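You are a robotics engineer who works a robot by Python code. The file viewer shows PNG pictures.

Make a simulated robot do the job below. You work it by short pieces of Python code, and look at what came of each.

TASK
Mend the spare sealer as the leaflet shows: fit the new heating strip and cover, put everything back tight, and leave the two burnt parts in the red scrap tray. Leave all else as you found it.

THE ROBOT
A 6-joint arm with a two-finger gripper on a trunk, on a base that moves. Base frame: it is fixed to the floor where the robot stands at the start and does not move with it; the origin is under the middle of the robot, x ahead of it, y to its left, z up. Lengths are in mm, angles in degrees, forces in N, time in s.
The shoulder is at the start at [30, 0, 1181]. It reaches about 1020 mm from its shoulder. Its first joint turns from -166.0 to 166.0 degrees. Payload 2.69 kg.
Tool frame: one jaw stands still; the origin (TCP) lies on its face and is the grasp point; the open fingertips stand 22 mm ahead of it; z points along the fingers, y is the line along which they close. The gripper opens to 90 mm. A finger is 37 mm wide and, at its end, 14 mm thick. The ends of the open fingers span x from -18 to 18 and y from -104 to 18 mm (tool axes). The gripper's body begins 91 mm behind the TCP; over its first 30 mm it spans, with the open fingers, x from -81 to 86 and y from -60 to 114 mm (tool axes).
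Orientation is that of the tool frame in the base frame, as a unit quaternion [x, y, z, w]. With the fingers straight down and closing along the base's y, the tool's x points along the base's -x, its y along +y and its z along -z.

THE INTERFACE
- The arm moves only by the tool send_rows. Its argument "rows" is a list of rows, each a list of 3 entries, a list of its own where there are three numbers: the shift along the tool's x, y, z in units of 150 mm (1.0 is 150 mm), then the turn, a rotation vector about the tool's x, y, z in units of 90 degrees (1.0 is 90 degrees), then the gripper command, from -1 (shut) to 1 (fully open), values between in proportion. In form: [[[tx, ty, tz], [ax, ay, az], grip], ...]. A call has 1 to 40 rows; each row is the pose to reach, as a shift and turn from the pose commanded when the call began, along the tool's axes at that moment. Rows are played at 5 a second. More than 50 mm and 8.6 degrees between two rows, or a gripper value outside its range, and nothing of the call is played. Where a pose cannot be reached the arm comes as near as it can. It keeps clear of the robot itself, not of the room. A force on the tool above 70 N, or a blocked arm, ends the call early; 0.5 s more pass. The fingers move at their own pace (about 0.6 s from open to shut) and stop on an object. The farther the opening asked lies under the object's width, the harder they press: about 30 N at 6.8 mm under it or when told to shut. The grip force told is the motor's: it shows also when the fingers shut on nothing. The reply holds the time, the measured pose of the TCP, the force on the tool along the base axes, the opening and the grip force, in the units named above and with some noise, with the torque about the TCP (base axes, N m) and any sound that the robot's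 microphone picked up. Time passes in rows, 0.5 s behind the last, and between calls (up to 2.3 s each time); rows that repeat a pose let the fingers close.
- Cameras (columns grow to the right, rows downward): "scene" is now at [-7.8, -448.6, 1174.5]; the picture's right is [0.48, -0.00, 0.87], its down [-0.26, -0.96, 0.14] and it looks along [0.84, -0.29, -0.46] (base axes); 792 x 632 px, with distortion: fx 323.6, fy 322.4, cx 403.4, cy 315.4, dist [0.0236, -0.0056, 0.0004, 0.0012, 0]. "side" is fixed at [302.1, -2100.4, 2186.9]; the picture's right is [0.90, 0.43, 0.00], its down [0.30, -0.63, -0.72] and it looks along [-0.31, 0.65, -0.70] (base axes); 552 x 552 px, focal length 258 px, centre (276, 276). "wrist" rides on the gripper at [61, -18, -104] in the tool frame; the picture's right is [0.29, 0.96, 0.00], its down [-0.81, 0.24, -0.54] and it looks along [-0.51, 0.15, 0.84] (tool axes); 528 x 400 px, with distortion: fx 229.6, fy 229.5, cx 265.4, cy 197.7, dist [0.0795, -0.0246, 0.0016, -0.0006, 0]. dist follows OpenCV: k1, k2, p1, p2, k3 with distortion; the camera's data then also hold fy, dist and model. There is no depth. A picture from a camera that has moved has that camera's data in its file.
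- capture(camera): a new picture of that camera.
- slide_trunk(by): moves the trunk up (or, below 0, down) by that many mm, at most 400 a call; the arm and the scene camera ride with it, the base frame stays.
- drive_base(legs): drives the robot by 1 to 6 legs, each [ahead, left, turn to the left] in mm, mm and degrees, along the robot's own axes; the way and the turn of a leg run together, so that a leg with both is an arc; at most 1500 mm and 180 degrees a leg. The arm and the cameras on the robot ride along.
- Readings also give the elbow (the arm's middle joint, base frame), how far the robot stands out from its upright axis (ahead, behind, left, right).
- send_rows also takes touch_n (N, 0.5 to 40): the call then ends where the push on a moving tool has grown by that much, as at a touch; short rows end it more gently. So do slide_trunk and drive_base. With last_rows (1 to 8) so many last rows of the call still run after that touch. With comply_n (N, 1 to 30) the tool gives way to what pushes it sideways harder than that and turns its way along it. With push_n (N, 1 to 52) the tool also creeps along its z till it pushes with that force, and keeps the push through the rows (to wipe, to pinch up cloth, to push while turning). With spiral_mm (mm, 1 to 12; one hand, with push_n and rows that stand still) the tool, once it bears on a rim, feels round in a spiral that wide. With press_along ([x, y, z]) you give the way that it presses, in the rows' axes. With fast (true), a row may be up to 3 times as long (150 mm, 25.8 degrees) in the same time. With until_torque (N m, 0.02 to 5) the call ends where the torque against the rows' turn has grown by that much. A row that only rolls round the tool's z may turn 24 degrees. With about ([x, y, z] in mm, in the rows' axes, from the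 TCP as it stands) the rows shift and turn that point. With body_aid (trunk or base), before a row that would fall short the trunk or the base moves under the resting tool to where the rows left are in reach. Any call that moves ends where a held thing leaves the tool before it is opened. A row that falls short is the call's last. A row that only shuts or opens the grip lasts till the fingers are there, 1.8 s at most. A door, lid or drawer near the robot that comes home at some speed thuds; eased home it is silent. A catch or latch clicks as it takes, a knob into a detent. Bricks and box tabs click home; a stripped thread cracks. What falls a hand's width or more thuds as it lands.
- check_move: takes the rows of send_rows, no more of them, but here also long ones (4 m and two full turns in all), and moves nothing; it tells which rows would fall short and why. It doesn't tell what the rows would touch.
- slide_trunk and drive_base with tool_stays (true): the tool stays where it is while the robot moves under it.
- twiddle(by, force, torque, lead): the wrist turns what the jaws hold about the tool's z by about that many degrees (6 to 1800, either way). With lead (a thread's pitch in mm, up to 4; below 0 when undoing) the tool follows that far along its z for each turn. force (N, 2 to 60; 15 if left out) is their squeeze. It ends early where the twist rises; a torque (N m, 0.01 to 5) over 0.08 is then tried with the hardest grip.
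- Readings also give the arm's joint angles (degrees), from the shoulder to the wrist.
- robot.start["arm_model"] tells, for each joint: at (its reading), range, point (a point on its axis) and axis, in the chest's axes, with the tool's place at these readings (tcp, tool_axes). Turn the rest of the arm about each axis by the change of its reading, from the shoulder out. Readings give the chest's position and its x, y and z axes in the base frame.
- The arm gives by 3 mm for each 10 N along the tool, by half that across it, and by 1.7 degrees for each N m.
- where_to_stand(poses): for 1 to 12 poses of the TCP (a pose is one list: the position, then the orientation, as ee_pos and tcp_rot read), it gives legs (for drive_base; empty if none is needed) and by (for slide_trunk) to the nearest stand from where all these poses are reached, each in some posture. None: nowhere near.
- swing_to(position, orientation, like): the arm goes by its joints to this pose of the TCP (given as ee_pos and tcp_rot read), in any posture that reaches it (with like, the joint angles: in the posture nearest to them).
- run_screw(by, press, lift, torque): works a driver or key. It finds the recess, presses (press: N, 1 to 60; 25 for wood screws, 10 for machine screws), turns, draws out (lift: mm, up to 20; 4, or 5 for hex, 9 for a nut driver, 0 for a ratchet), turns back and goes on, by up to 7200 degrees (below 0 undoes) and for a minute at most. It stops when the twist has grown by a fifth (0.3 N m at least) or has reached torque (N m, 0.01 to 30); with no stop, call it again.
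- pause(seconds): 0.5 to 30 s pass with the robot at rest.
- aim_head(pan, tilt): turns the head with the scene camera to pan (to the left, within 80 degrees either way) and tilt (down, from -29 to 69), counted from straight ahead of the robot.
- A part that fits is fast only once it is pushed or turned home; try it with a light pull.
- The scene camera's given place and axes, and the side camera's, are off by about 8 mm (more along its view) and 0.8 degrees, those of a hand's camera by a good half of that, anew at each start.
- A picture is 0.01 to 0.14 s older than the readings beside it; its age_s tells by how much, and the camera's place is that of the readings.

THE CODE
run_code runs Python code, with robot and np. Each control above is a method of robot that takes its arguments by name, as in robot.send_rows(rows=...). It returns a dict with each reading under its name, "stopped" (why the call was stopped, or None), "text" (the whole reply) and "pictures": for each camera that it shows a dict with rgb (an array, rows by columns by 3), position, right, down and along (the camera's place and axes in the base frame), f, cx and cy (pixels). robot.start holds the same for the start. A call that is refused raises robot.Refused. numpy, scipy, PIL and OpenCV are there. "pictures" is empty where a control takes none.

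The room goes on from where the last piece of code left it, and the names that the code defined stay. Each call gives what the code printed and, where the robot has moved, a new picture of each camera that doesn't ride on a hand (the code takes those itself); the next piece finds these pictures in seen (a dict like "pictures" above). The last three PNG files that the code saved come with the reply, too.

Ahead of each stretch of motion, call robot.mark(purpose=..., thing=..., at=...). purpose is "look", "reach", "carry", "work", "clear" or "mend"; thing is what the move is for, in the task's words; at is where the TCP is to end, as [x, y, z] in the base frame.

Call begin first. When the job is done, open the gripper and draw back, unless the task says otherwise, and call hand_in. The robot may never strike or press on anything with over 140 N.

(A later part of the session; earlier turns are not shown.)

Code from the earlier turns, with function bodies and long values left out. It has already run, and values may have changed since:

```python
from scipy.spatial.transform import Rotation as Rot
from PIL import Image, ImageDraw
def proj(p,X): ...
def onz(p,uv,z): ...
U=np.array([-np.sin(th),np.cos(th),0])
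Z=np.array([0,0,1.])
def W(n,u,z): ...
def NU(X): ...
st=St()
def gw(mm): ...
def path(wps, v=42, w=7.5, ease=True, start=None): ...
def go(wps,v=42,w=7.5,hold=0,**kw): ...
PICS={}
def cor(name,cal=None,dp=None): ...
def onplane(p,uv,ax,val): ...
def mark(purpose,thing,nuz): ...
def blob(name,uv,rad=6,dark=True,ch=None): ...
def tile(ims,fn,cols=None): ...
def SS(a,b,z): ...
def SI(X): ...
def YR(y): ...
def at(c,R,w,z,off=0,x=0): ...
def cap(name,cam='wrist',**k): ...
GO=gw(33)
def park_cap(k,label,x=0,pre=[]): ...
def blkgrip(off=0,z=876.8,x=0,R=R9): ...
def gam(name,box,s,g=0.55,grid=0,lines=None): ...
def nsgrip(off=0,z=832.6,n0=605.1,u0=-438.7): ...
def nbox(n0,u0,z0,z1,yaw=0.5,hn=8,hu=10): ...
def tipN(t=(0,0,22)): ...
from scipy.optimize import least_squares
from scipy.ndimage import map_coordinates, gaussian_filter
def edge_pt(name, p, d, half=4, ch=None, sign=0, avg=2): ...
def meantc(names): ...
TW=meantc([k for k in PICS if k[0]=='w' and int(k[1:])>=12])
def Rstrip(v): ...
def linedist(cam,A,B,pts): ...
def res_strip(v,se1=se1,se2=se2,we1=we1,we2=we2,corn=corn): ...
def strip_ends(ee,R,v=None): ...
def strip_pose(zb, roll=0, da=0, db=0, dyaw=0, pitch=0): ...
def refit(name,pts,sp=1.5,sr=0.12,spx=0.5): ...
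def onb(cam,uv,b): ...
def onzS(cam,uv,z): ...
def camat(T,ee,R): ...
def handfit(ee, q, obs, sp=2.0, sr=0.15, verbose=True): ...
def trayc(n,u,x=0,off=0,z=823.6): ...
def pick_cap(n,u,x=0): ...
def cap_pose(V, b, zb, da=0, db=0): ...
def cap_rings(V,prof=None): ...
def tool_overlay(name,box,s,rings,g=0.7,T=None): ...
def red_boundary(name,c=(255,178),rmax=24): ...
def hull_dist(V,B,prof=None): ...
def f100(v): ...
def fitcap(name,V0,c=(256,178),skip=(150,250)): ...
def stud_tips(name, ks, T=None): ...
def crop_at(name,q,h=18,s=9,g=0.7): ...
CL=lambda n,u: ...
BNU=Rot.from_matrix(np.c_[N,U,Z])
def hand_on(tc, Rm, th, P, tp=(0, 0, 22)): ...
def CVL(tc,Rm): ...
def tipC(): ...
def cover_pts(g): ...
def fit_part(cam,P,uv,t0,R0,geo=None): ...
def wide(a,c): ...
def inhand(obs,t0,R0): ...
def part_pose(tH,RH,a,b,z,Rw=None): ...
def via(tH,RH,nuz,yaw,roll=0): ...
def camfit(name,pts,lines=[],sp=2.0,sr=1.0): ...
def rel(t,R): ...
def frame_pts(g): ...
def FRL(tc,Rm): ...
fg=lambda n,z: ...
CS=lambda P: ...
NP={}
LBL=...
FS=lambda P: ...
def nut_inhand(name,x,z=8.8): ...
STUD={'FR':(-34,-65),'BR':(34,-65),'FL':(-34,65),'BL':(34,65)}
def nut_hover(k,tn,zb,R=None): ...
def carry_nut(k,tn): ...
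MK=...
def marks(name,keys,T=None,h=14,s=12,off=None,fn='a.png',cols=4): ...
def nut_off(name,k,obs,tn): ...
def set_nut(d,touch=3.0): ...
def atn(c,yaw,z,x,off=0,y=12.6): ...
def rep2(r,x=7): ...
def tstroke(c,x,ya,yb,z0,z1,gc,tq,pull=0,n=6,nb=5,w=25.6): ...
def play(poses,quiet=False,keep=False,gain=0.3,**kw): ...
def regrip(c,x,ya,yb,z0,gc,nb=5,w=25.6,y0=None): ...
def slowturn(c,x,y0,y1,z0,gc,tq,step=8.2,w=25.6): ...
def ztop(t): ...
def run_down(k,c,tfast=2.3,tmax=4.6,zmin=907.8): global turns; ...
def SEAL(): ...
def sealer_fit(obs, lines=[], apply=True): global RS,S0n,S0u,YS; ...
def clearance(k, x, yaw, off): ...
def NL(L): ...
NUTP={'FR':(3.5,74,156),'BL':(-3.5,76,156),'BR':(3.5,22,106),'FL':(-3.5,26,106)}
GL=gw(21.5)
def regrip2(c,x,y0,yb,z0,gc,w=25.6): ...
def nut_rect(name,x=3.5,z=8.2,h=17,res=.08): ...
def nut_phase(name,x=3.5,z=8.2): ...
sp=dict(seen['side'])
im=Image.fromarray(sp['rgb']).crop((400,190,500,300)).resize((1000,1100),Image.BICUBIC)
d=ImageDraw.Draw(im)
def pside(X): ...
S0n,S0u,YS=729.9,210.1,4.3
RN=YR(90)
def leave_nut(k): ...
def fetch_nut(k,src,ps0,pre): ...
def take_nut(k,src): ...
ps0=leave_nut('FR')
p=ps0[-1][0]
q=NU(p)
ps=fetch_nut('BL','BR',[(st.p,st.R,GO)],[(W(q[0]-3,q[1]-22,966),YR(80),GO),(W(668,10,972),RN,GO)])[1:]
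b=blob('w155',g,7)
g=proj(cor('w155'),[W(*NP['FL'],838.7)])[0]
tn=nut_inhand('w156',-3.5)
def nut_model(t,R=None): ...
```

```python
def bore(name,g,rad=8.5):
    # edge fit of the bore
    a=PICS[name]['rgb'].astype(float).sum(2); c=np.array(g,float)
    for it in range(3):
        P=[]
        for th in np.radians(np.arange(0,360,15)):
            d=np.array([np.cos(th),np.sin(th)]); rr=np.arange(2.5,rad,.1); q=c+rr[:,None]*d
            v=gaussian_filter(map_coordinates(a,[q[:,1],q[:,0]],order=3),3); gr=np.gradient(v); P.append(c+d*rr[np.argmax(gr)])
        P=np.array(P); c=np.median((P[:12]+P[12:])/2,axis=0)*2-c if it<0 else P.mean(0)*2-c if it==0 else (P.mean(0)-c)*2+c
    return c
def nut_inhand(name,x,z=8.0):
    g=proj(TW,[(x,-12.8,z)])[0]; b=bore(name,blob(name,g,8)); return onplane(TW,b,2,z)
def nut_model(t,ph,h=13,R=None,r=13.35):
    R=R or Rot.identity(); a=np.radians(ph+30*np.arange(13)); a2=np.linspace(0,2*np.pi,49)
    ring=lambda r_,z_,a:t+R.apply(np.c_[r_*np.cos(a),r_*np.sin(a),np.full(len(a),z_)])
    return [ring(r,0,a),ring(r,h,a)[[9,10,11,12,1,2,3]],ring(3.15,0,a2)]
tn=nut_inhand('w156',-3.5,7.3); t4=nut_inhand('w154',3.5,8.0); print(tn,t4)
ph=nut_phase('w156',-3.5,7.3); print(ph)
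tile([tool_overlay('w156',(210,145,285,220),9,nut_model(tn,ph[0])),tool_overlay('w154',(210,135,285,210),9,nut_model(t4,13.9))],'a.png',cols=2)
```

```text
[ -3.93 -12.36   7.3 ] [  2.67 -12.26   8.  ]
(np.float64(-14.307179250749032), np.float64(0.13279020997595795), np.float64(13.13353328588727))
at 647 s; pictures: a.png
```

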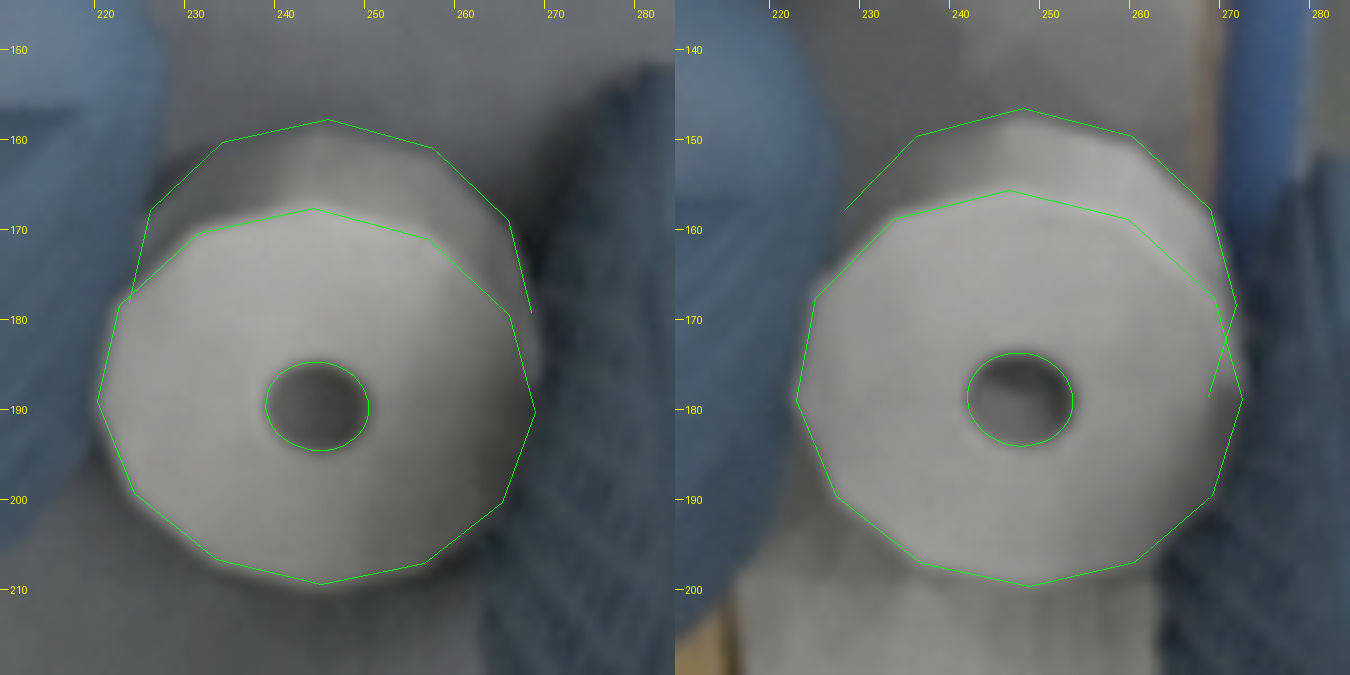

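```python
tn=nut_inhand('w156',-3.5,7.0)
def nut_hover(k,tn,zb,R): return SS(STUD[k][0],STUD[k][1],zb+16)-R.apply(tn)
def carry_nut(k,tn,yaw):
    R=YR(yaw); p=nut_hover(k,tn,899,R); mark('carry',LBL[k],NU(p-Z*12)); q=NU(p); s=NU(st.p)
    f=lambda t:YR(90+(yaw-90)*t)
    wps=[(st.p+Z*28,RN),(W(s[0]+3,s[1]+40,930),f(.1)),(W(s[0]+(q[0]-s[0])*.5,10,972),f(.45))]
    if STUD[k][1]>0: wps+=[(W(s[0]+(q[0]-s[0])*.85,130,968),f(.75)),(p+Z*16-U*14,R),(p,R)]
    else: wps+=[(W(q[0],q[1]-22,967),R),(p+Z*14,R),(p,R)]
    return go(wps)
r=carry_nut('BL',tn,135)
cap('w157'); print(nut_inhand('w157',-3.5,7.0),tn)
def showmarks(name,fn='b.png'):
    im=gam(name,(0,0,528,400),2,0.7,20); d=ImageDraw.Draw(im); cam=camat(TW,PICS[name]['ee'],Rot.from_quat(PICS[name]['q']))
    for k,X in MK.items():
        if (SS(*X)-cam['position'])@cam['along']<20: continue
        q=proj(cam,[SS(*X)])[0]; d.ellipse([(q[0]+.5)*2-2,(q[1]+.5)*2-2,(q[0]+.5)*2+2,(q[1]+.5)*2+2],fill=(0,255,0)); d.text(((q[0]+3)*2,q[1]*2),k,fill='red')
    im.save(fn)
MK['nFR']=(-34,-65,899.1)
showmarks('w157')
marks('w157',['iBL','bBL','capL','iFL','bFL','sBR','nFR','cFL'],off=np.zeros(3))
```

```text
t 651.5 nuz [752.11 269.1  920.9 ] cmd [753.22 266.67 921.67] yaw 139.6 lean n 0.03 u 0.11 F [-0.7  -0.08  0.1 ] T [-0.01  0.03 -0.02] w 25.2 ff 17.3
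[ -3.93 -12.37   7.  ] [ -3.75 -12.38   7.  ]
at 652 s; pictures: scene, side, b.png, a.png
```

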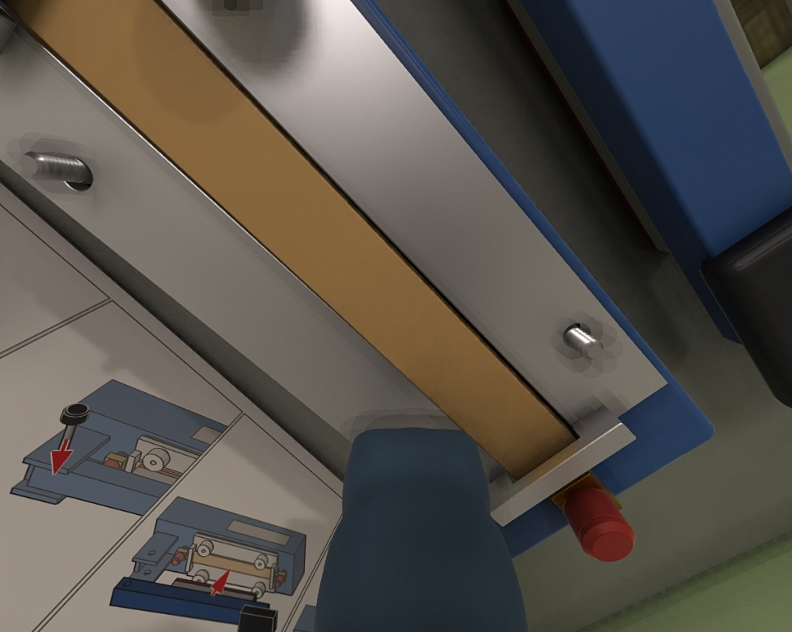

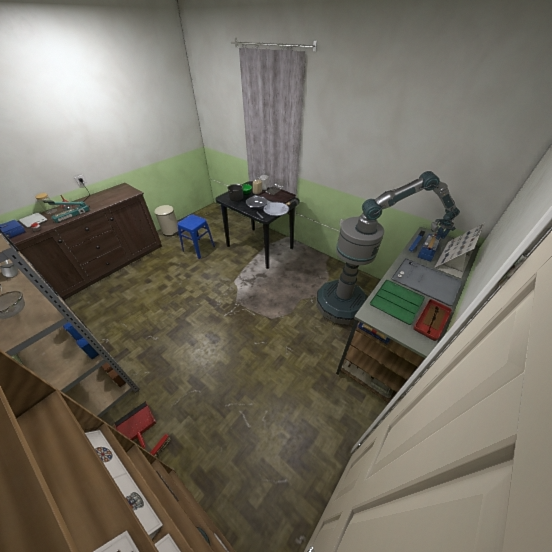

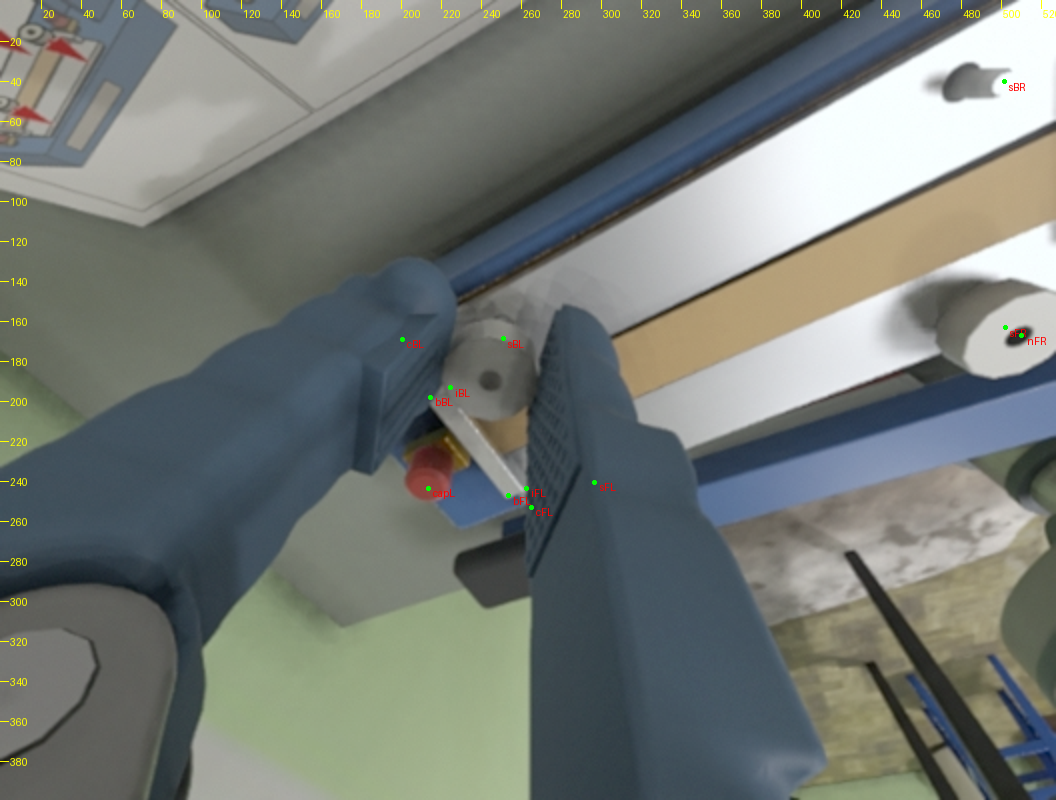

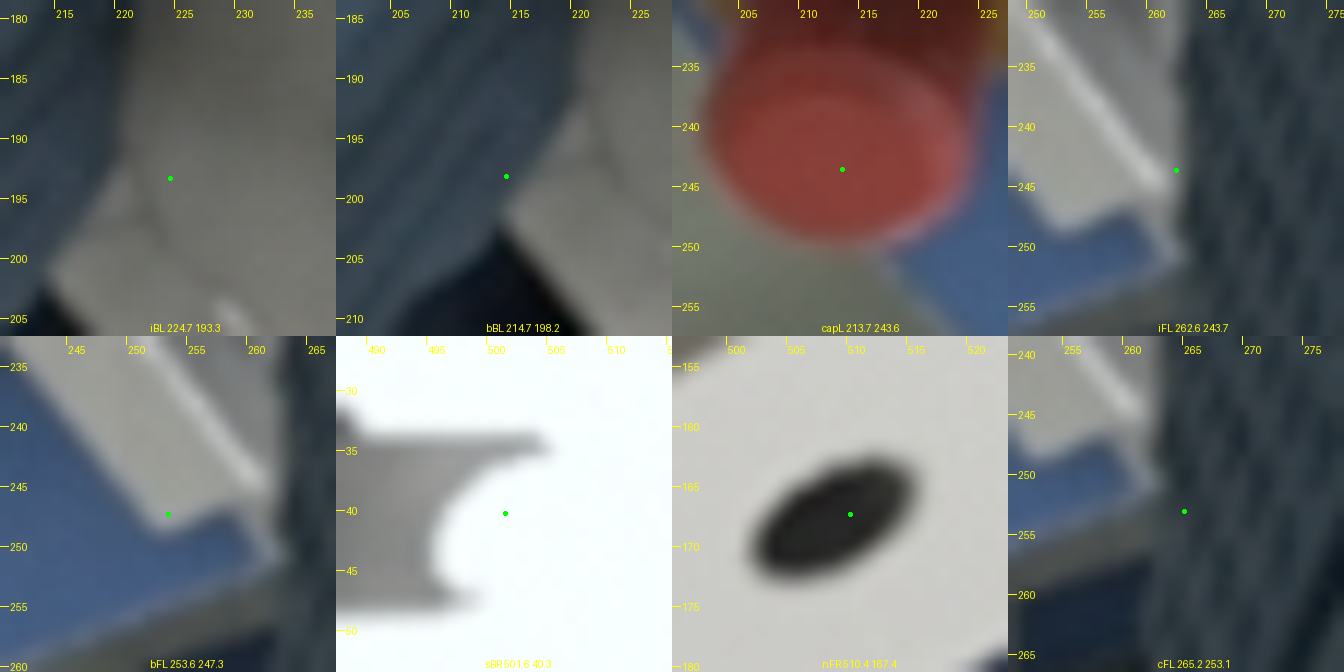

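```python
def handfit2(name,pts,lines=[],sp=2.0,sr=0.3):
    ee=np.array(PICS[name]['ee']); R0=Rot.from_quat(PICS[name]['q'])
    def fn(v):
        cam=camat(TW,ee+v[:3],Rot.from_rotvec(np.radians(v[3:]))*R0); e=[]
        for k,uv in pts.items(): e+=list((proj(cam,[SS(*MK[k])])[0]-uv)/.6)
        for A,B,uv in lines: e+=[x/.6 for x in linedist(cam,SS(*MK[A]),SS(*MK[B]),uv)]
        return np.r_[e,v[:3]/sp,v[3:]/sr]
    f=least_squares(fn,np.zeros(6),jac=lambda v:np.stack([(fn(v+e*.02)-fn(v-e*.02))/.04 for e in np.eye(6)],1))
    print('hand shift',NU(f.x[:3]).round(2),'rot',NU(f.x[3:]).round(2),'res',(f.fun[:-6]*.6).round(1))
    return ee+f.x[:3],Rot.from_rotvec(np.radians(f.x[3:]))*R0
def line_obs(name,A,B,fr,half=3,ch=None,sign=0):
    cam=camat(TW,PICS[name]['ee'],Rot.from_quat(PICS[name]['q'])); a,b=SS(*MK[A]),SS(*MK[B]); out=[]
    for f in fr:
        q=proj(cam,[a+(b-a)*f,a+(b-a)*(f+.01)]); t=q[1]-q[0]; t/=np.linalg.norm(t); out.append(edge_pt(name,q[0],(-t[1],t[0]),half=half,ch=ch,sign=sign))
    return (A,B,out)
def mouth_off(k,ee,Rh,tn):
    m=SI(ee+Rh.apply(tn+np.array([0,0,16.]))); d=m-np.array([*STUD[k],0]); print('nut mouth off',d.round(2)); return d
L1=line_obs('w157','cBL','cBR',[.15,.25,.35,.5,.7]); L2=line_obs('w157','bBL','bFL',[.15,.4,.7,.9])
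print(L1,L2)
ee,Rh=handfit2('w157',{'bFL':(252.8,249.2),'iFL':(261.6,245.6),'capL':(212.9,243.3),'nFR':(509,167.9),'sBR':(501.5,41.2)},[L1,L2])
tn=np.array([-3.9,-12.4,7.0]); d=mouth_off('BL',ee,Rh,tn)
print(mouth_off('BL',np.array(PICS['w157']['ee']),Rot.from_quat(PICS['w157']['q']),tn))
im=gam('w157',(190,60,400,270),5,0.7,20); dr=ImageDraw.Draw(im)
for q in L1[2]+L2[2]: X=(q[0]-190+.5)*5;Y=(q[1]-60+.5)*5; dr.ellipse([X-2,Y-2,X+2,Y+2],fill=(255,0,0))
im.save('a.png')
```

```text
('cBL', 'cBR', [array([237.93, 148.25]), array([265.93, 135.03]), array([295.27, 118.95]), array([344.39,  91.46]), array([422.73,  47.28])]) ('bBL', 'bFL', [array([219.75, 207.82]), array([230.2 , 220.78]), array([241.75, 235.11]), array([248.87, 244.05])])
hand shift [-0.07 -0.57 -0.97] rot [-0.19  0.08  0.09] res [-0.3 -0.7 -0.  -0.8 -0.5  1.6  0.6  0.5 -0.4  0.1 -1.1  0.6  0.6  0.3 -0.2  0.4  0.3  0.2  0.2]
nut mouth off [ -1.64   3.14 896.9 ]
nut mouth off [ -1.47   3.77 897.93]
[ -1.47   3.77 897.93]
at 652 s; pictures: a.png
```

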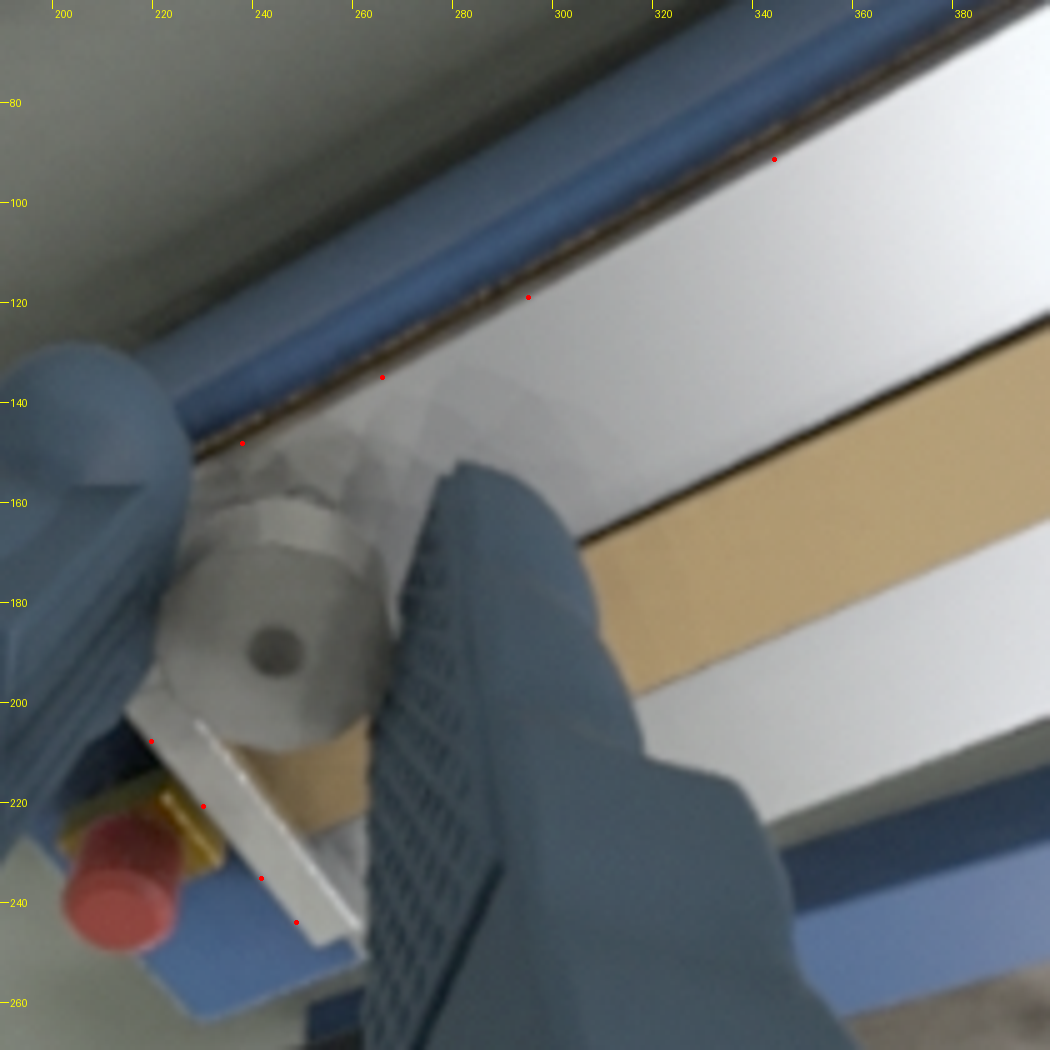

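```python
def nudge(da,db,dz=0,n=4,**kw):
    v=SS(da,db,dz)-SS(0,0,0); p=st.p.copy()
    return play([(p+v*f,st.R,st.g) for f in np.linspace(0,1,n+1)[1:]],keep=True,**kw)
r=nudge(1.5,-3.0,-1.2)
cap('w158')
marks('w158',['capL','iFL','bFL','sBR','nFR'],off=np.zeros(3),cols=5)
print(mouth_off('BL',np.array(PICS['w158']['ee']),Rot.from_quat(PICS['w158']['q']),tn))
```

```text
t 652.7 nuz [754.93 264.55 920.3 ] cmd [754.94 263.79 920.47] yaw 139.6 lean n 0.03 u 0.11 F [-0.9  -0.13 -0.8 ] T [0.02 0.04 0.02] w 25.2 ff 17.5
nut mouth off [  1.    -0.97 897.33]
[  1.    -0.97 897.33]
at 653 s; pictures: scene, side, a.png
```

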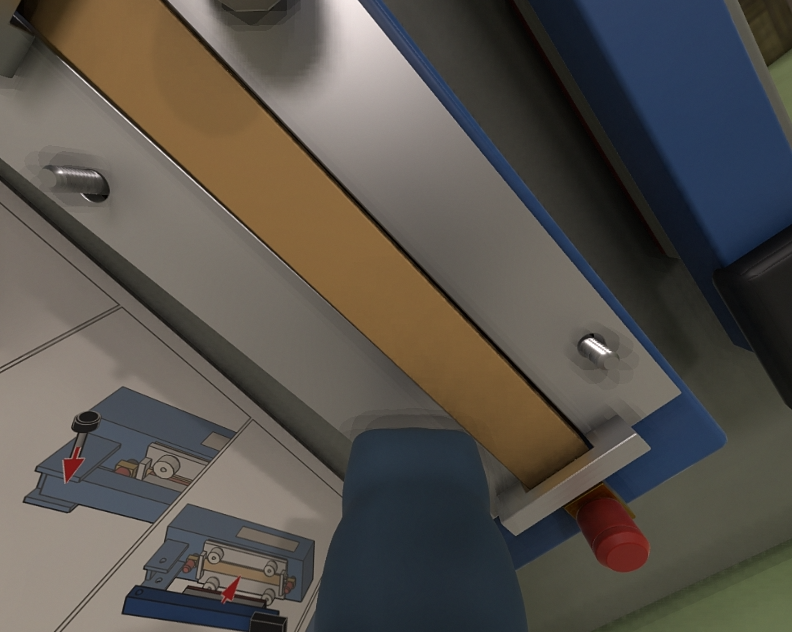

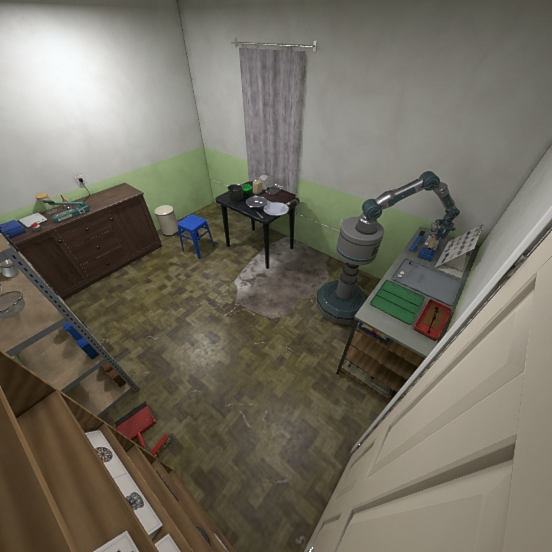

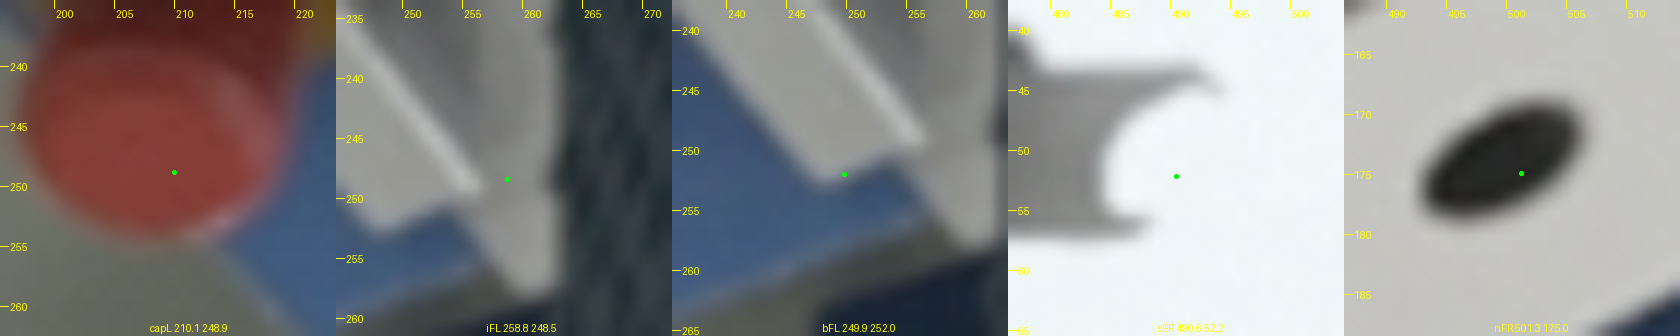

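```python
L1=line_obs('w158','cBL','cBR',[.2,.35,.5,.7]); L2=line_obs('w158','bBL','bFL',[.15,.4,.7,.9])
ee,Rh=handfit2('w158',{'bFL':(248.3,253.2),'iFL':(256.8,249.4),'capL':(207.9,247.6),'nFR':(499.6,174.0),'sBR':(490.0,50.4),'cFL':(260.2,258.6)},[L1,L2])
d=mouth_off('BL',ee,Rh,tn)
```

```text
hand shift [-1.24 -0.78 -1.05] rot [-0.25 -0.01  0.06] res [-0.3 -0.7  0.1 -0.5 -0.3  1.8  0.8  0.4 -0.5  0.2 -0.2 -0.7  0.1  0.2  0.1 -0.1  0.3  0.2  0.2  0.2]
nut mouth off [ -0.31  -1.75 896.22]
at 653 s; pictures: none, as the robot has not moved
```

```python
def autofit(name,ref,refobs,lines,win=7):
    # follow the landmarks of an earlier picture into a new one
    import cv2
    A=PICS[ref]['rgb'].astype(np.float32); B=PICS[name]['rgb'].astype(np.float32); out={}
    c0=camat(TW,PICS[ref]['ee'],Rot.from_quat(PICS[ref]['q'])); c1=camat(TW,PICS[name]['ee'],Rot.from_quat(PICS[name]['q']))
    for k,uv in refobs.items():
        uv=np.array(uv,float); g=uv+proj(c1,[SS(*MK[k])])[0]-proj(c0,[SS(*MK[k])])[0]; w_=12 if k[0] in 'sn' or k.startswith('cap') else win
        T=cv2.getRectSubPix(A,(2*w_+1,2*w_+1),tuple(uv)); S=cv2.getRectSubPix(B,(2*w_+13,2*w_+13),tuple(g))
        M=cv2.matchTemplate(S,T,cv2.TM_CCOEFF_NORMED); j,i=np.unravel_index(M.argmax(),M.shape)
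        if M.max()<.85 or not(0<i<12 and 0<j<12): continue
        sub=lambda a,b,c:0.5*(a-c)/(a-2*b+c)
        out[k]=g+[i-6+sub(*M[j,i-1:i+2]),j-6+sub(*M[j-1:j+2,i])]
    print(list(out))
    return handfit2(name,out,[line_obs(name,*l) for l in lines])
OB={'bFL':(248.3,253.2),'capL':(207.9,247.6),'nFR':(499.6,174.0),'sBR':(490.0,50.4)}; LN=[('cBL','cBR',[.2,.35,.5,.7]),('bBL','bFL',[.15,.4,.7,.9])]
p=st.p+SS(0.2,1.4,0)-SS(0,0,0)
ps=[(st.p+(p-st.p)*f-Z*1.0*f,st.R,st.g) for f in(.34,.67,1)]+[(p-Z*(1+z),st.R,st.g) for z in np.arange(1.2,9.7,1.2)]
r=play(ps,touch_n=2.5,keep=True)
cap('w159'); ee,Rh=autofit('w159','w158',OB,LN); tn2=nut_inhand('w159',-3.5,7.0); print(tn2); d=mouth_off('BL',ee,Rh,tn)
```

```text
t 654.8 nuz [756.21 265.19 916.9 ] cmd [755.04 265.2  916.9 ] yaw 139.6 lean n 0.03 u 0.11 F [-0.73  0.84 -0.8 ] T [ 0.03  0.04 -0.01] w 25.2 ff 17.5
   >> stopped in row 8: the force on the tool changed by as much as was asked; the commanded pose now lies on the row's line, as far along as the tool got
['bFL', 'capL', 'nFR', 'sBR']
hand shift [-1.39 -0.45 -1.56] rot [-0.08  0.09  0.08] res [-0.4 -0.8 -0.6  1.5  0.4  0.4 -0.3  0.2 -0.6  0.6  0.3 -0.   0.5  0.4  0.4  0.4]
[ -3.92 -12.39   7.  ]
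nut mouth off [  0.84  -0.8  892.34]
at 655 s; pictures: scene, side
```

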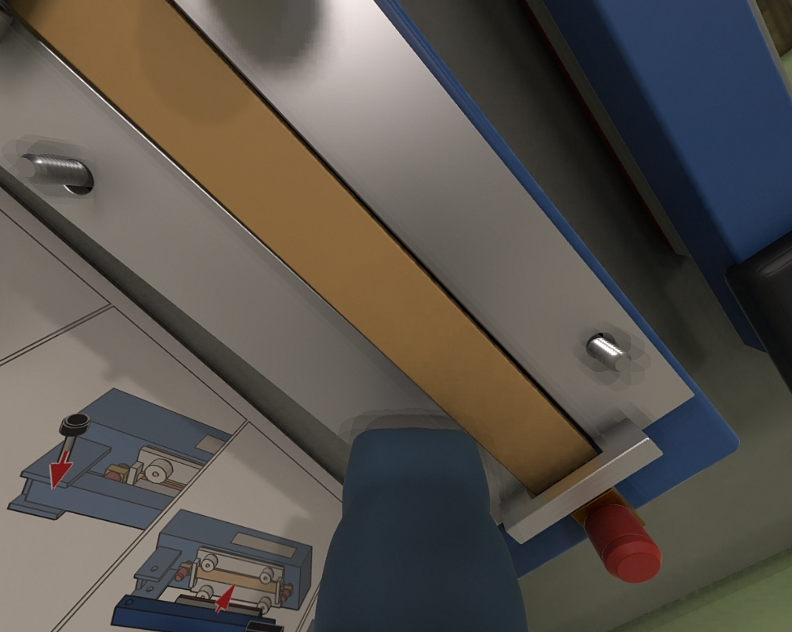

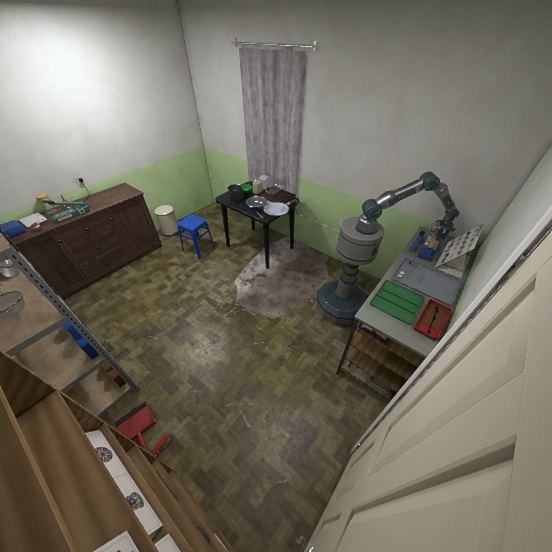

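```python
def hold_pose(c,yaw,z,tn):
    R=YR(yaw); p=np.array(c,float)-R.apply([tn[0],tn[1],0]); p[2]=z; return p,R
def ease_on(k,d,tn,y0,y1,z1,n=9,touch=5):
    c0=st.p+st.R.apply(tn); c1=c0-(SS(d[0],d[1],0)-SS(0,0,0))*0.85; z0=st.p[2]; ps=[]
    for f in np.linspace(0,1,n+1)[1:]:
        ps.append((*hold_pose(c0+(c1-c0)*min(1,f*4),y0+(y1-y0)*f,z0+(z1-z0)*max(0,(f-.12)/.88),tn),st.g))
    return c1,play(ps,keep=True,touch_n=touch)
mark('work',LBL['BL'],NU(hold_pose(SS(34,65,0),76,907.8,tn)[0]))
c,r=ease_on('BL',d,tn,135,156,908.8)
cap('w160'); print(nut_inhand('w160',-3.5,7.0))
```

```text
t 657.2 nuz [757.23 264.84 908.7 ] cmd [757.26 265.2  908.94] yaw 156.1 lean n -0.24 u -0.10 F [-0.2  -2.43 -0.8 ] T [-0.08 -0.06 -0.01] w 25.2 ff 17.1
   >> stopped in row 9: the force on the tool changed by as much as was asked; the commanded pose now lies on the row's line, as far along as the tool got
[ -3.82 -12.32   7.  ]
at 657 s; pictures: scene, side
```

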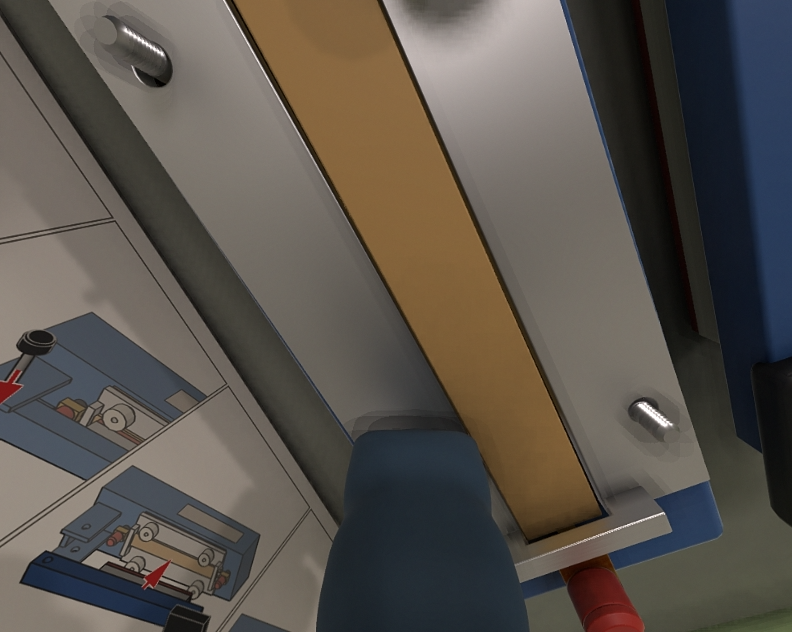

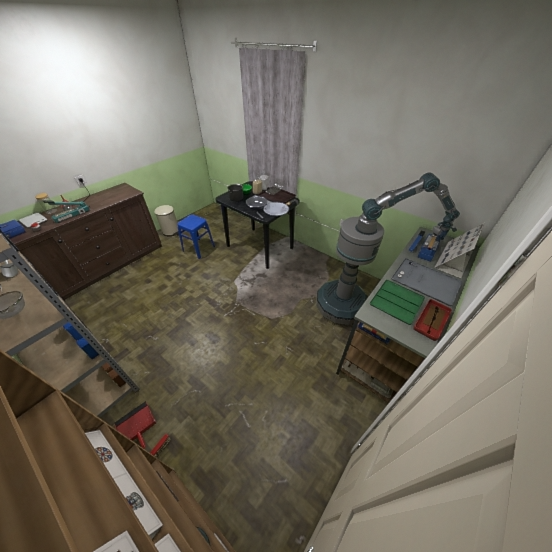

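```python
tn=np.array([-3.85,-12.35,7.0])
def yawnow(): 
    yt=NU(st.R.apply([0,1,0])); return np.degrees(np.arctan2(-yt[0],yt[1]))-YS
def first_turn(c,tn,y1,z1,pull=2.5):
    y0=yawnow(); z0=st.p[2]; n=int(np.ceil((y0-y1)/8.3))
    ps=[(*hold_pose(c,y0+(y1-y0)*f,z0+(z1-z0)*min(1,f*3),tn),st.g) for f in np.linspace(0,1,n+1)[1:]]
    r=play(ps,keep=True,until_torque=0.25)
    if r['stopped']: return r
    p=st.p.copy()
    return play([(p+Z*pull*f,st.R,st.g) for f in(.5,1,1,1)],keep=True)
c=st.p+st.R.apply(tn)-U*0.3; print(SI(c))
r=first_turn(c,tn,76,908.1)
cap('w161'); print(nut_inhand('w161',-3.5,7.0))
```

```text
[ 33.8   65.29 901.91]
t 659.5 nuz [746.73 276.39 908.7 ] cmd [745.89 276.02 908.1 ] yaw 80.3 lean n 0.17 u -0.16 F [-1.29  0.6   1.  ] T [ 0.03 -0.01  0.04] w 25.2 ff 17.6
t 660.3 nuz [746.73 276.39 908.8 ] cmd [745.89 276.02 910.6 ] yaw 80.2 lean n 0.08 u -0.08 F [-1.87 -0.38 -6.3 ] T [ 0.04  0.01 -0.04] w 25.2 ff 17.2
   >> mean force: [-0.85, -0.03, -5.08]
[ -3.65 -12.34   7.  ]
at 660 s; pictures: scene, side
```

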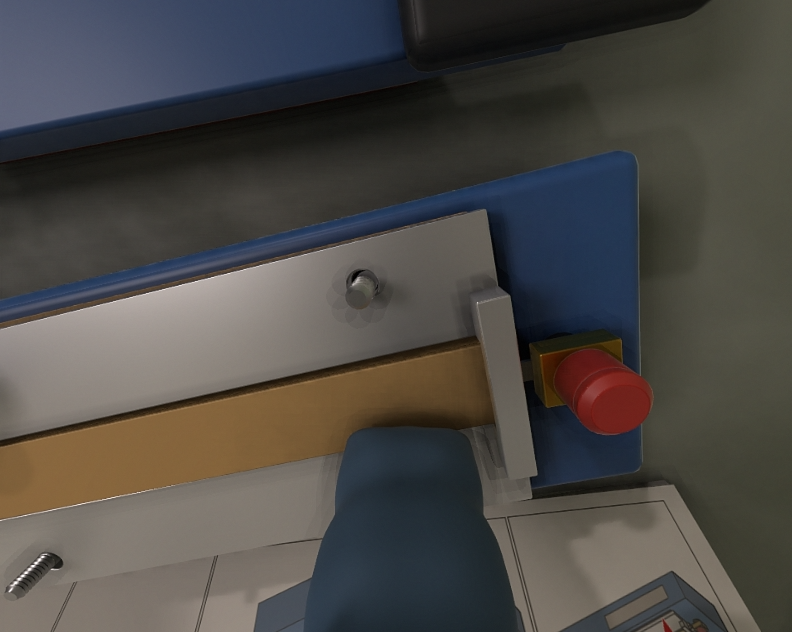

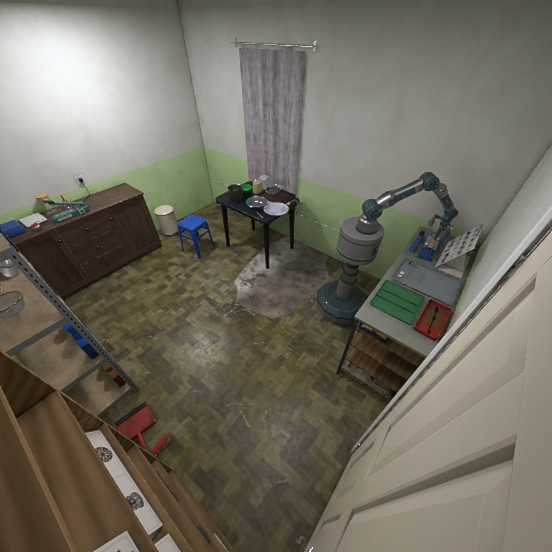

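```python
turns=0.21
def tstroke(c,x,ya,yb,z0,z1,gc,tq=None,n=5,nb=4,w=24.9):
    ps=[(st.p,st.R,GO)]
    for y in np.linspace(ya,yb,nb+1): ps.append((at(c,YR(y),w,z0,2.8,x),YR(y),GO))
    g=at(c,YR(yb),w,z0,0.1,x)
    ps+=[(g,YR(yb),GO),(g,YR(yb),gc)]
    for f in np.linspace(0,1,n+1)[1:]:
        y=yb+(ya-yb)*f; ps.append((at(c,YR(y),w,z0+(z1-z0)*f,0,x),YR(y),gc))
    ps+=[ps[-1]]
    return play(ps,keep=True,fast=True,quiet=True,**({'until_torque':tq} if tq else {}))
def run_fast(k,c,tmax,zmin=908.0):
    global turns
    x,ya,yb=NUTP[k]
    while turns+(yb-ya)/360<=tmax:
        z=max(909.7-1.1*turns,zmin); r=tstroke(c,x,ya,yb,z,z-0.25,GL); turns+=(yb-ya)/360; rep2(r,x)
        cap('wrun'); t=nut_inhand('wrun',x,7.5); print('     in hand',t.round(1))
        if r['stopped'] or r['grip_width']<23.5 or np.linalg.norm(r['force'])>8 or abs(r['wrist_torque'][2])>0.15 or abs(t[0]-x)>2.5: return False
    return True
c[2]=0
print(run_fast('BL',c,0.9))
```

```text
0.43 t665 yaw 80.5 [ 34.7  66.2 909.8] zc 909.2 F [-2.4  2.8 -2.6] T [-0.02  0.04 -0.02] 25.8 17.7 None []
     in hand [ -3.1 -12.5   7.5]
0.65 t669 yaw 80.1 [ 35.5  64.3 910.5] zc 909.0 F [-1.8  0.1 -1.8] T [-0.05  0.01  0.  ] 25.8 17.0 None []
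     in hand [ -3.1 -12.6   7.5]
0.88 t673 yaw 80.6 [ 34.6  66.  909.2] zc 908.7 F [-2.5  8.6 -0.6] T [ 0.07 -0.02  0.12] 25.4 16.9 None []
     in hand [ -1.4 -12.4   7.5]
False
at 673 s; pictures: scene, side
```

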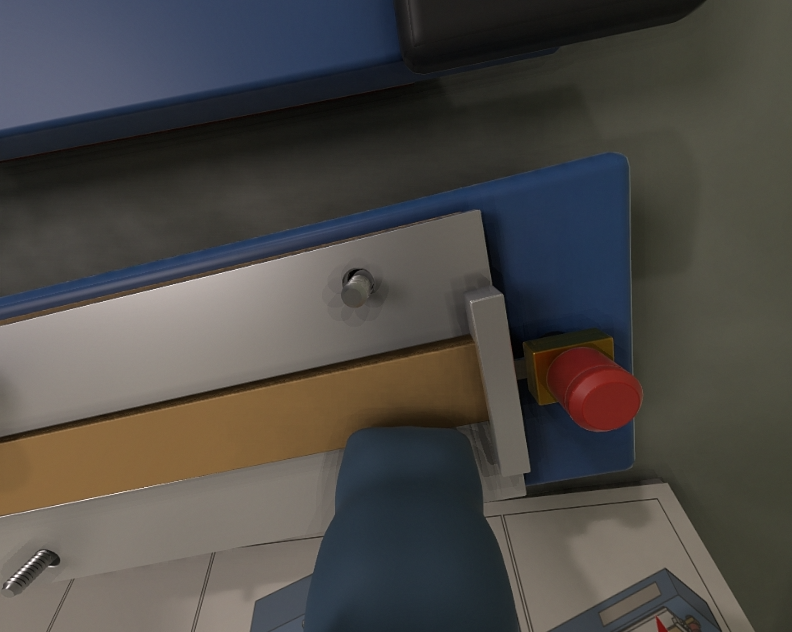

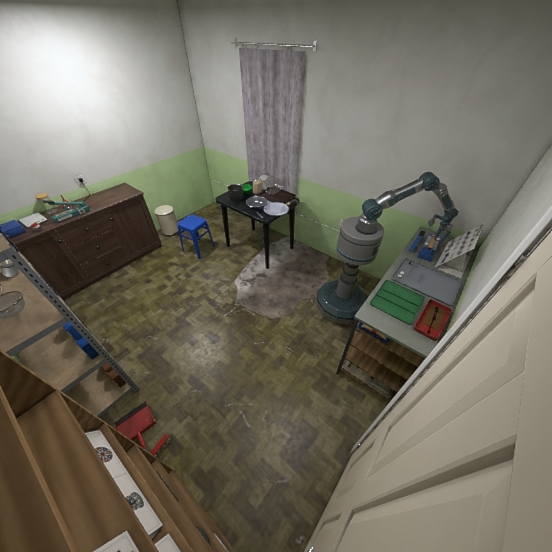

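```python
def tstroke(c,x,ya,yb,z0,z1,gc,tq=None,w=25.0):
    ps=[(st.p,st.R,GO)]
    for f in (0,.18,.46,.72,.91,1): y=ya+(yb-ya)*f; ps.append((at(c,YR(y),w,z0,2.8,x),YR(y),GO))
    g=at(c,YR(yb),w,z0,0.1,x)
    ps+=[(g,YR(yb),GO),(g,YR(yb),gc)]
    for f in (.12,.34,.58,.8,.94,1):
        y=yb+(ya-yb)*f; ps.append((at(c,YR(y),w,z0+(z1-z0)*f,0,x),YR(y),gc))
    return play(ps,keep=True,fast=True,quiet=True,**({'until_torque':tq} if tq else {}))
def run_fast(k,c,tmax,zmin=907.8):
    global turns
    x,ya,yb=NUTP[k]
    while turns+(yb-ya)/360<=tmax:
        z=max(909.4-1.1*turns,zmin); r=tstroke(c,x,ya,yb,z,z-0.25,GL); turns+=(yb-ya)/360; rep2(r,x)
        cap('wrun'); t=nut_inhand('wrun',x,7.5); print('     in hand',t.round(1))
        if r['stopped'] or r['grip_width']<23.5 or np.linalg.norm(r['force'])>10 or abs(r['wrist_torque'][2])>0.17 or abs(t[0]-x)>3: return False
    return True
print(run_fast('BL',c,2.7))
```

```text
1.10 t677 yaw 80.3 [ 34.8  65.6 909.9] zc 908.2 F [1.8 3.3 0.6] T [-0.    0.01  0.06] 25.7 17.5 None []
     in hand [ -2.6 -12.7   7.5]
1.32 t681 yaw 80.1 [ 34.9  65.9 909.5] zc 907.9 F [-0.1  4.4 -0.1] T [0.02 0.08 0.1 ] 25.7 17.5 None []
     in hand [ -2.4 -12.7   7.5]
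1.54 t686 yaw 80.2 [ 35.2  66.  909.5] zc 907.7 F [0.8 3.2 1.7] T [0.05 0.03 0.02] 25.2 17.6 None []
     in hand [ -2.  -12.5   7.5]
1.77 t690 yaw 80.7 [ 35.   66.  909.5] zc 907.6 F [-0.6  3.1  0.1] T [0.06 0.01 0.05] 25.4 17.2 None []
     in hand [ -2.  -12.7   7.5]
1.99 t694 yaw 80.1 [ 34.9  65.9 909.6] zc 907.6 F [0.5 5.3 0.2] T [0.01 0.04 0.1 ] 25.4 17.1 None []
     in hand [ -1.9 -12.7   7.5]
2.21 t698 yaw 80.0 [ 35.   65.3 910.1] zc 907.6 F [2.7 2.  0.5] T [0.06 0.06 0.04] 25.5 17.5 None []
     in hand [ -2.  -12.6   7.5]
2.43 t702 yaw 80.1 [ 34.1  66.1 908.7] zc 907.6 F [-0.9  4.8  0.7] T [0.06 0.06 0.09] 25.4 16.8 None []
     in hand [ -1.  -12.7   7.5]
2.65 t707 yaw 80.7 [ 34.1  65.9 908.6] zc 907.6 F [-0.2  5.3  0.7] T [-0.01 -0.02  0.11] 25.4 17.5 None []
     in hand [ -1.3 -12.8   7.5]
True
at 707 s; pictures: scene, side
```

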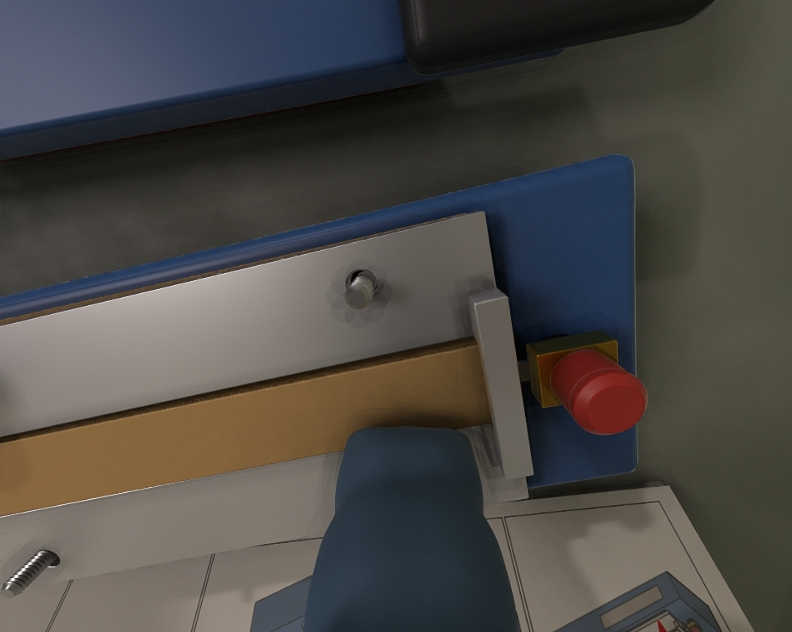

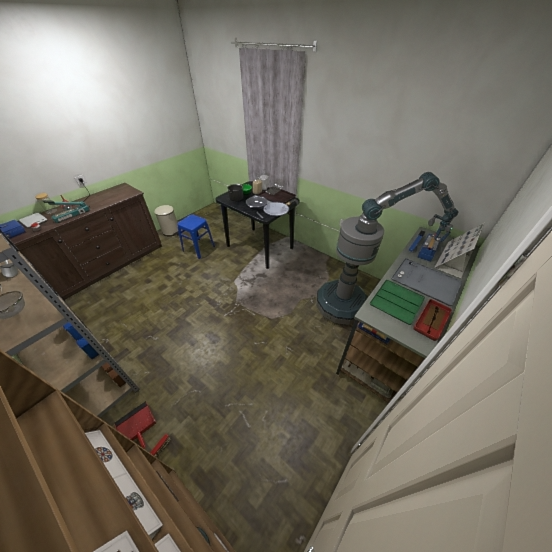

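```python
GH=gw(18.5)
def regrip3(c,x,y0,yb,z0,gc,w=25.0):
    fs=(0,.18,.46,.72,.91,1) if abs(yb-y0)>58 else (0,.3,.7,1)
    ps=[(st.p,st.R,GO)]+[(at(c,YR(y0+(yb-y0)*f),w,z0,2.8,x),YR(y0+(yb-y0)*f),GO) for f in fs]
    g=at(c,YR(yb),w,z0,0.2,x)
    ps+=[(g,YR(yb),GO),(g,YR(yb),gw(27)),(g,YR(yb),gc)]
    return play(ps,keep=True,fast=True,quiet=True)
def firm_stroke(k,c,z,yb=None,tq=0.3,step=8.2,ya=None):
    global turns
    x,ya_,yb_=NUTP[k]; yb=yb or yb_; ya=ya or ya_
    r=regrip3(c,x,yawnow(),yb,z,GH); rep2(r,x)
    cap('wA'); zt=float(np.clip(r['ee_pos'][2]-899.5,7,9.5)); t=nut_inhand('wA',x,zt); pa=nut_phase('wA',x,zt); print('     in hand',t.round(1),'phase',np.round(pa,2))
    if r['stopped'] or r['grip_width']<23.5 or np.linalg.norm(r['force'])>12 or abs(t[0]-x)>3.5: return 'bad'
    t[1]=-12.55; cc=st.p+st.R.apply(t); y0=yawnow(); n=int(np.ceil((y0-ya)/step))
    ps=[(*hold_pose(cc,y,z-0.28*(y0-y)/90,t),GH) for y in np.linspace(y0,ya,n+1)[1:]]
    r=play(ps,keep=True,quiet=True,until_torque=tq); turns+=(y0-yawnow())/360; rep2(r,x)
    cap('wB'); t=nut_inhand('wB',x,zt); pb=nut_phase('wB',x,zt); print('     in hand',t.round(1),'phase',np.round(pb,2))
    return 'stop' if r['stopped'] else 'high' if abs(r['wrist_torque'][2])>0.2 else 'free'
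for i in range(4):
    s_=firm_stroke('BL',c,907.0); print(s_)
    if s_!='free': break
tile([nut_rect('wA',-3.5),nut_rect('wB',-3.5)],'a.png',cols=2)
```

```text
2.65 t710 yaw 160.2 [ 36.1  65.5 909.3] zc 907.0 F [0.7 1.1 0.4] T [-0.21  0.03 -0.01] 25.2 19.4 None ['mean force: [1.17, 0.67, 0.19]']
     in hand [ -3.  -12.4   9.5] phase [10.64  0.21 13.26]
2.88 t712 yaw 80.4 [ 35.3  65.3 909.5] zc 906.8 F [0.7 3.4 0.4] T [ 0.07 -0.04  0.1 ] 25.2 29.0 None []
     in hand [ -2.9 -12.3   9.5] phase [14.09  0.06 13.05]
free
2.88 t715 yaw 160.1 [ 34.9  65.  908.6] zc 907.0 F [ 1.  -0.4  1.4] T [-0.08  0.05 -0.01] 25.7 28.8 None ['mean force: [1.1, -0.06, 0.46]']
     in hand [ -3.3 -12.5   9.1] phase [ 7.96  0.36 13.14]
3.05 t718 yaw 98.1 [ 35.   65.4 907.8] zc 907.6 F [-2.4  1.2  0.7] T [ 0.07  0.18 -0.09] 25.7 28.5 stopped in row 9: the torque grew by the amount asked; the commanded pose is now the measured one []
     in hand [ -3.5 -12.4   9.1] phase [ 0.82  0.28 13.58]
stop
at 718 s; pictures: scene, side, a.png
```

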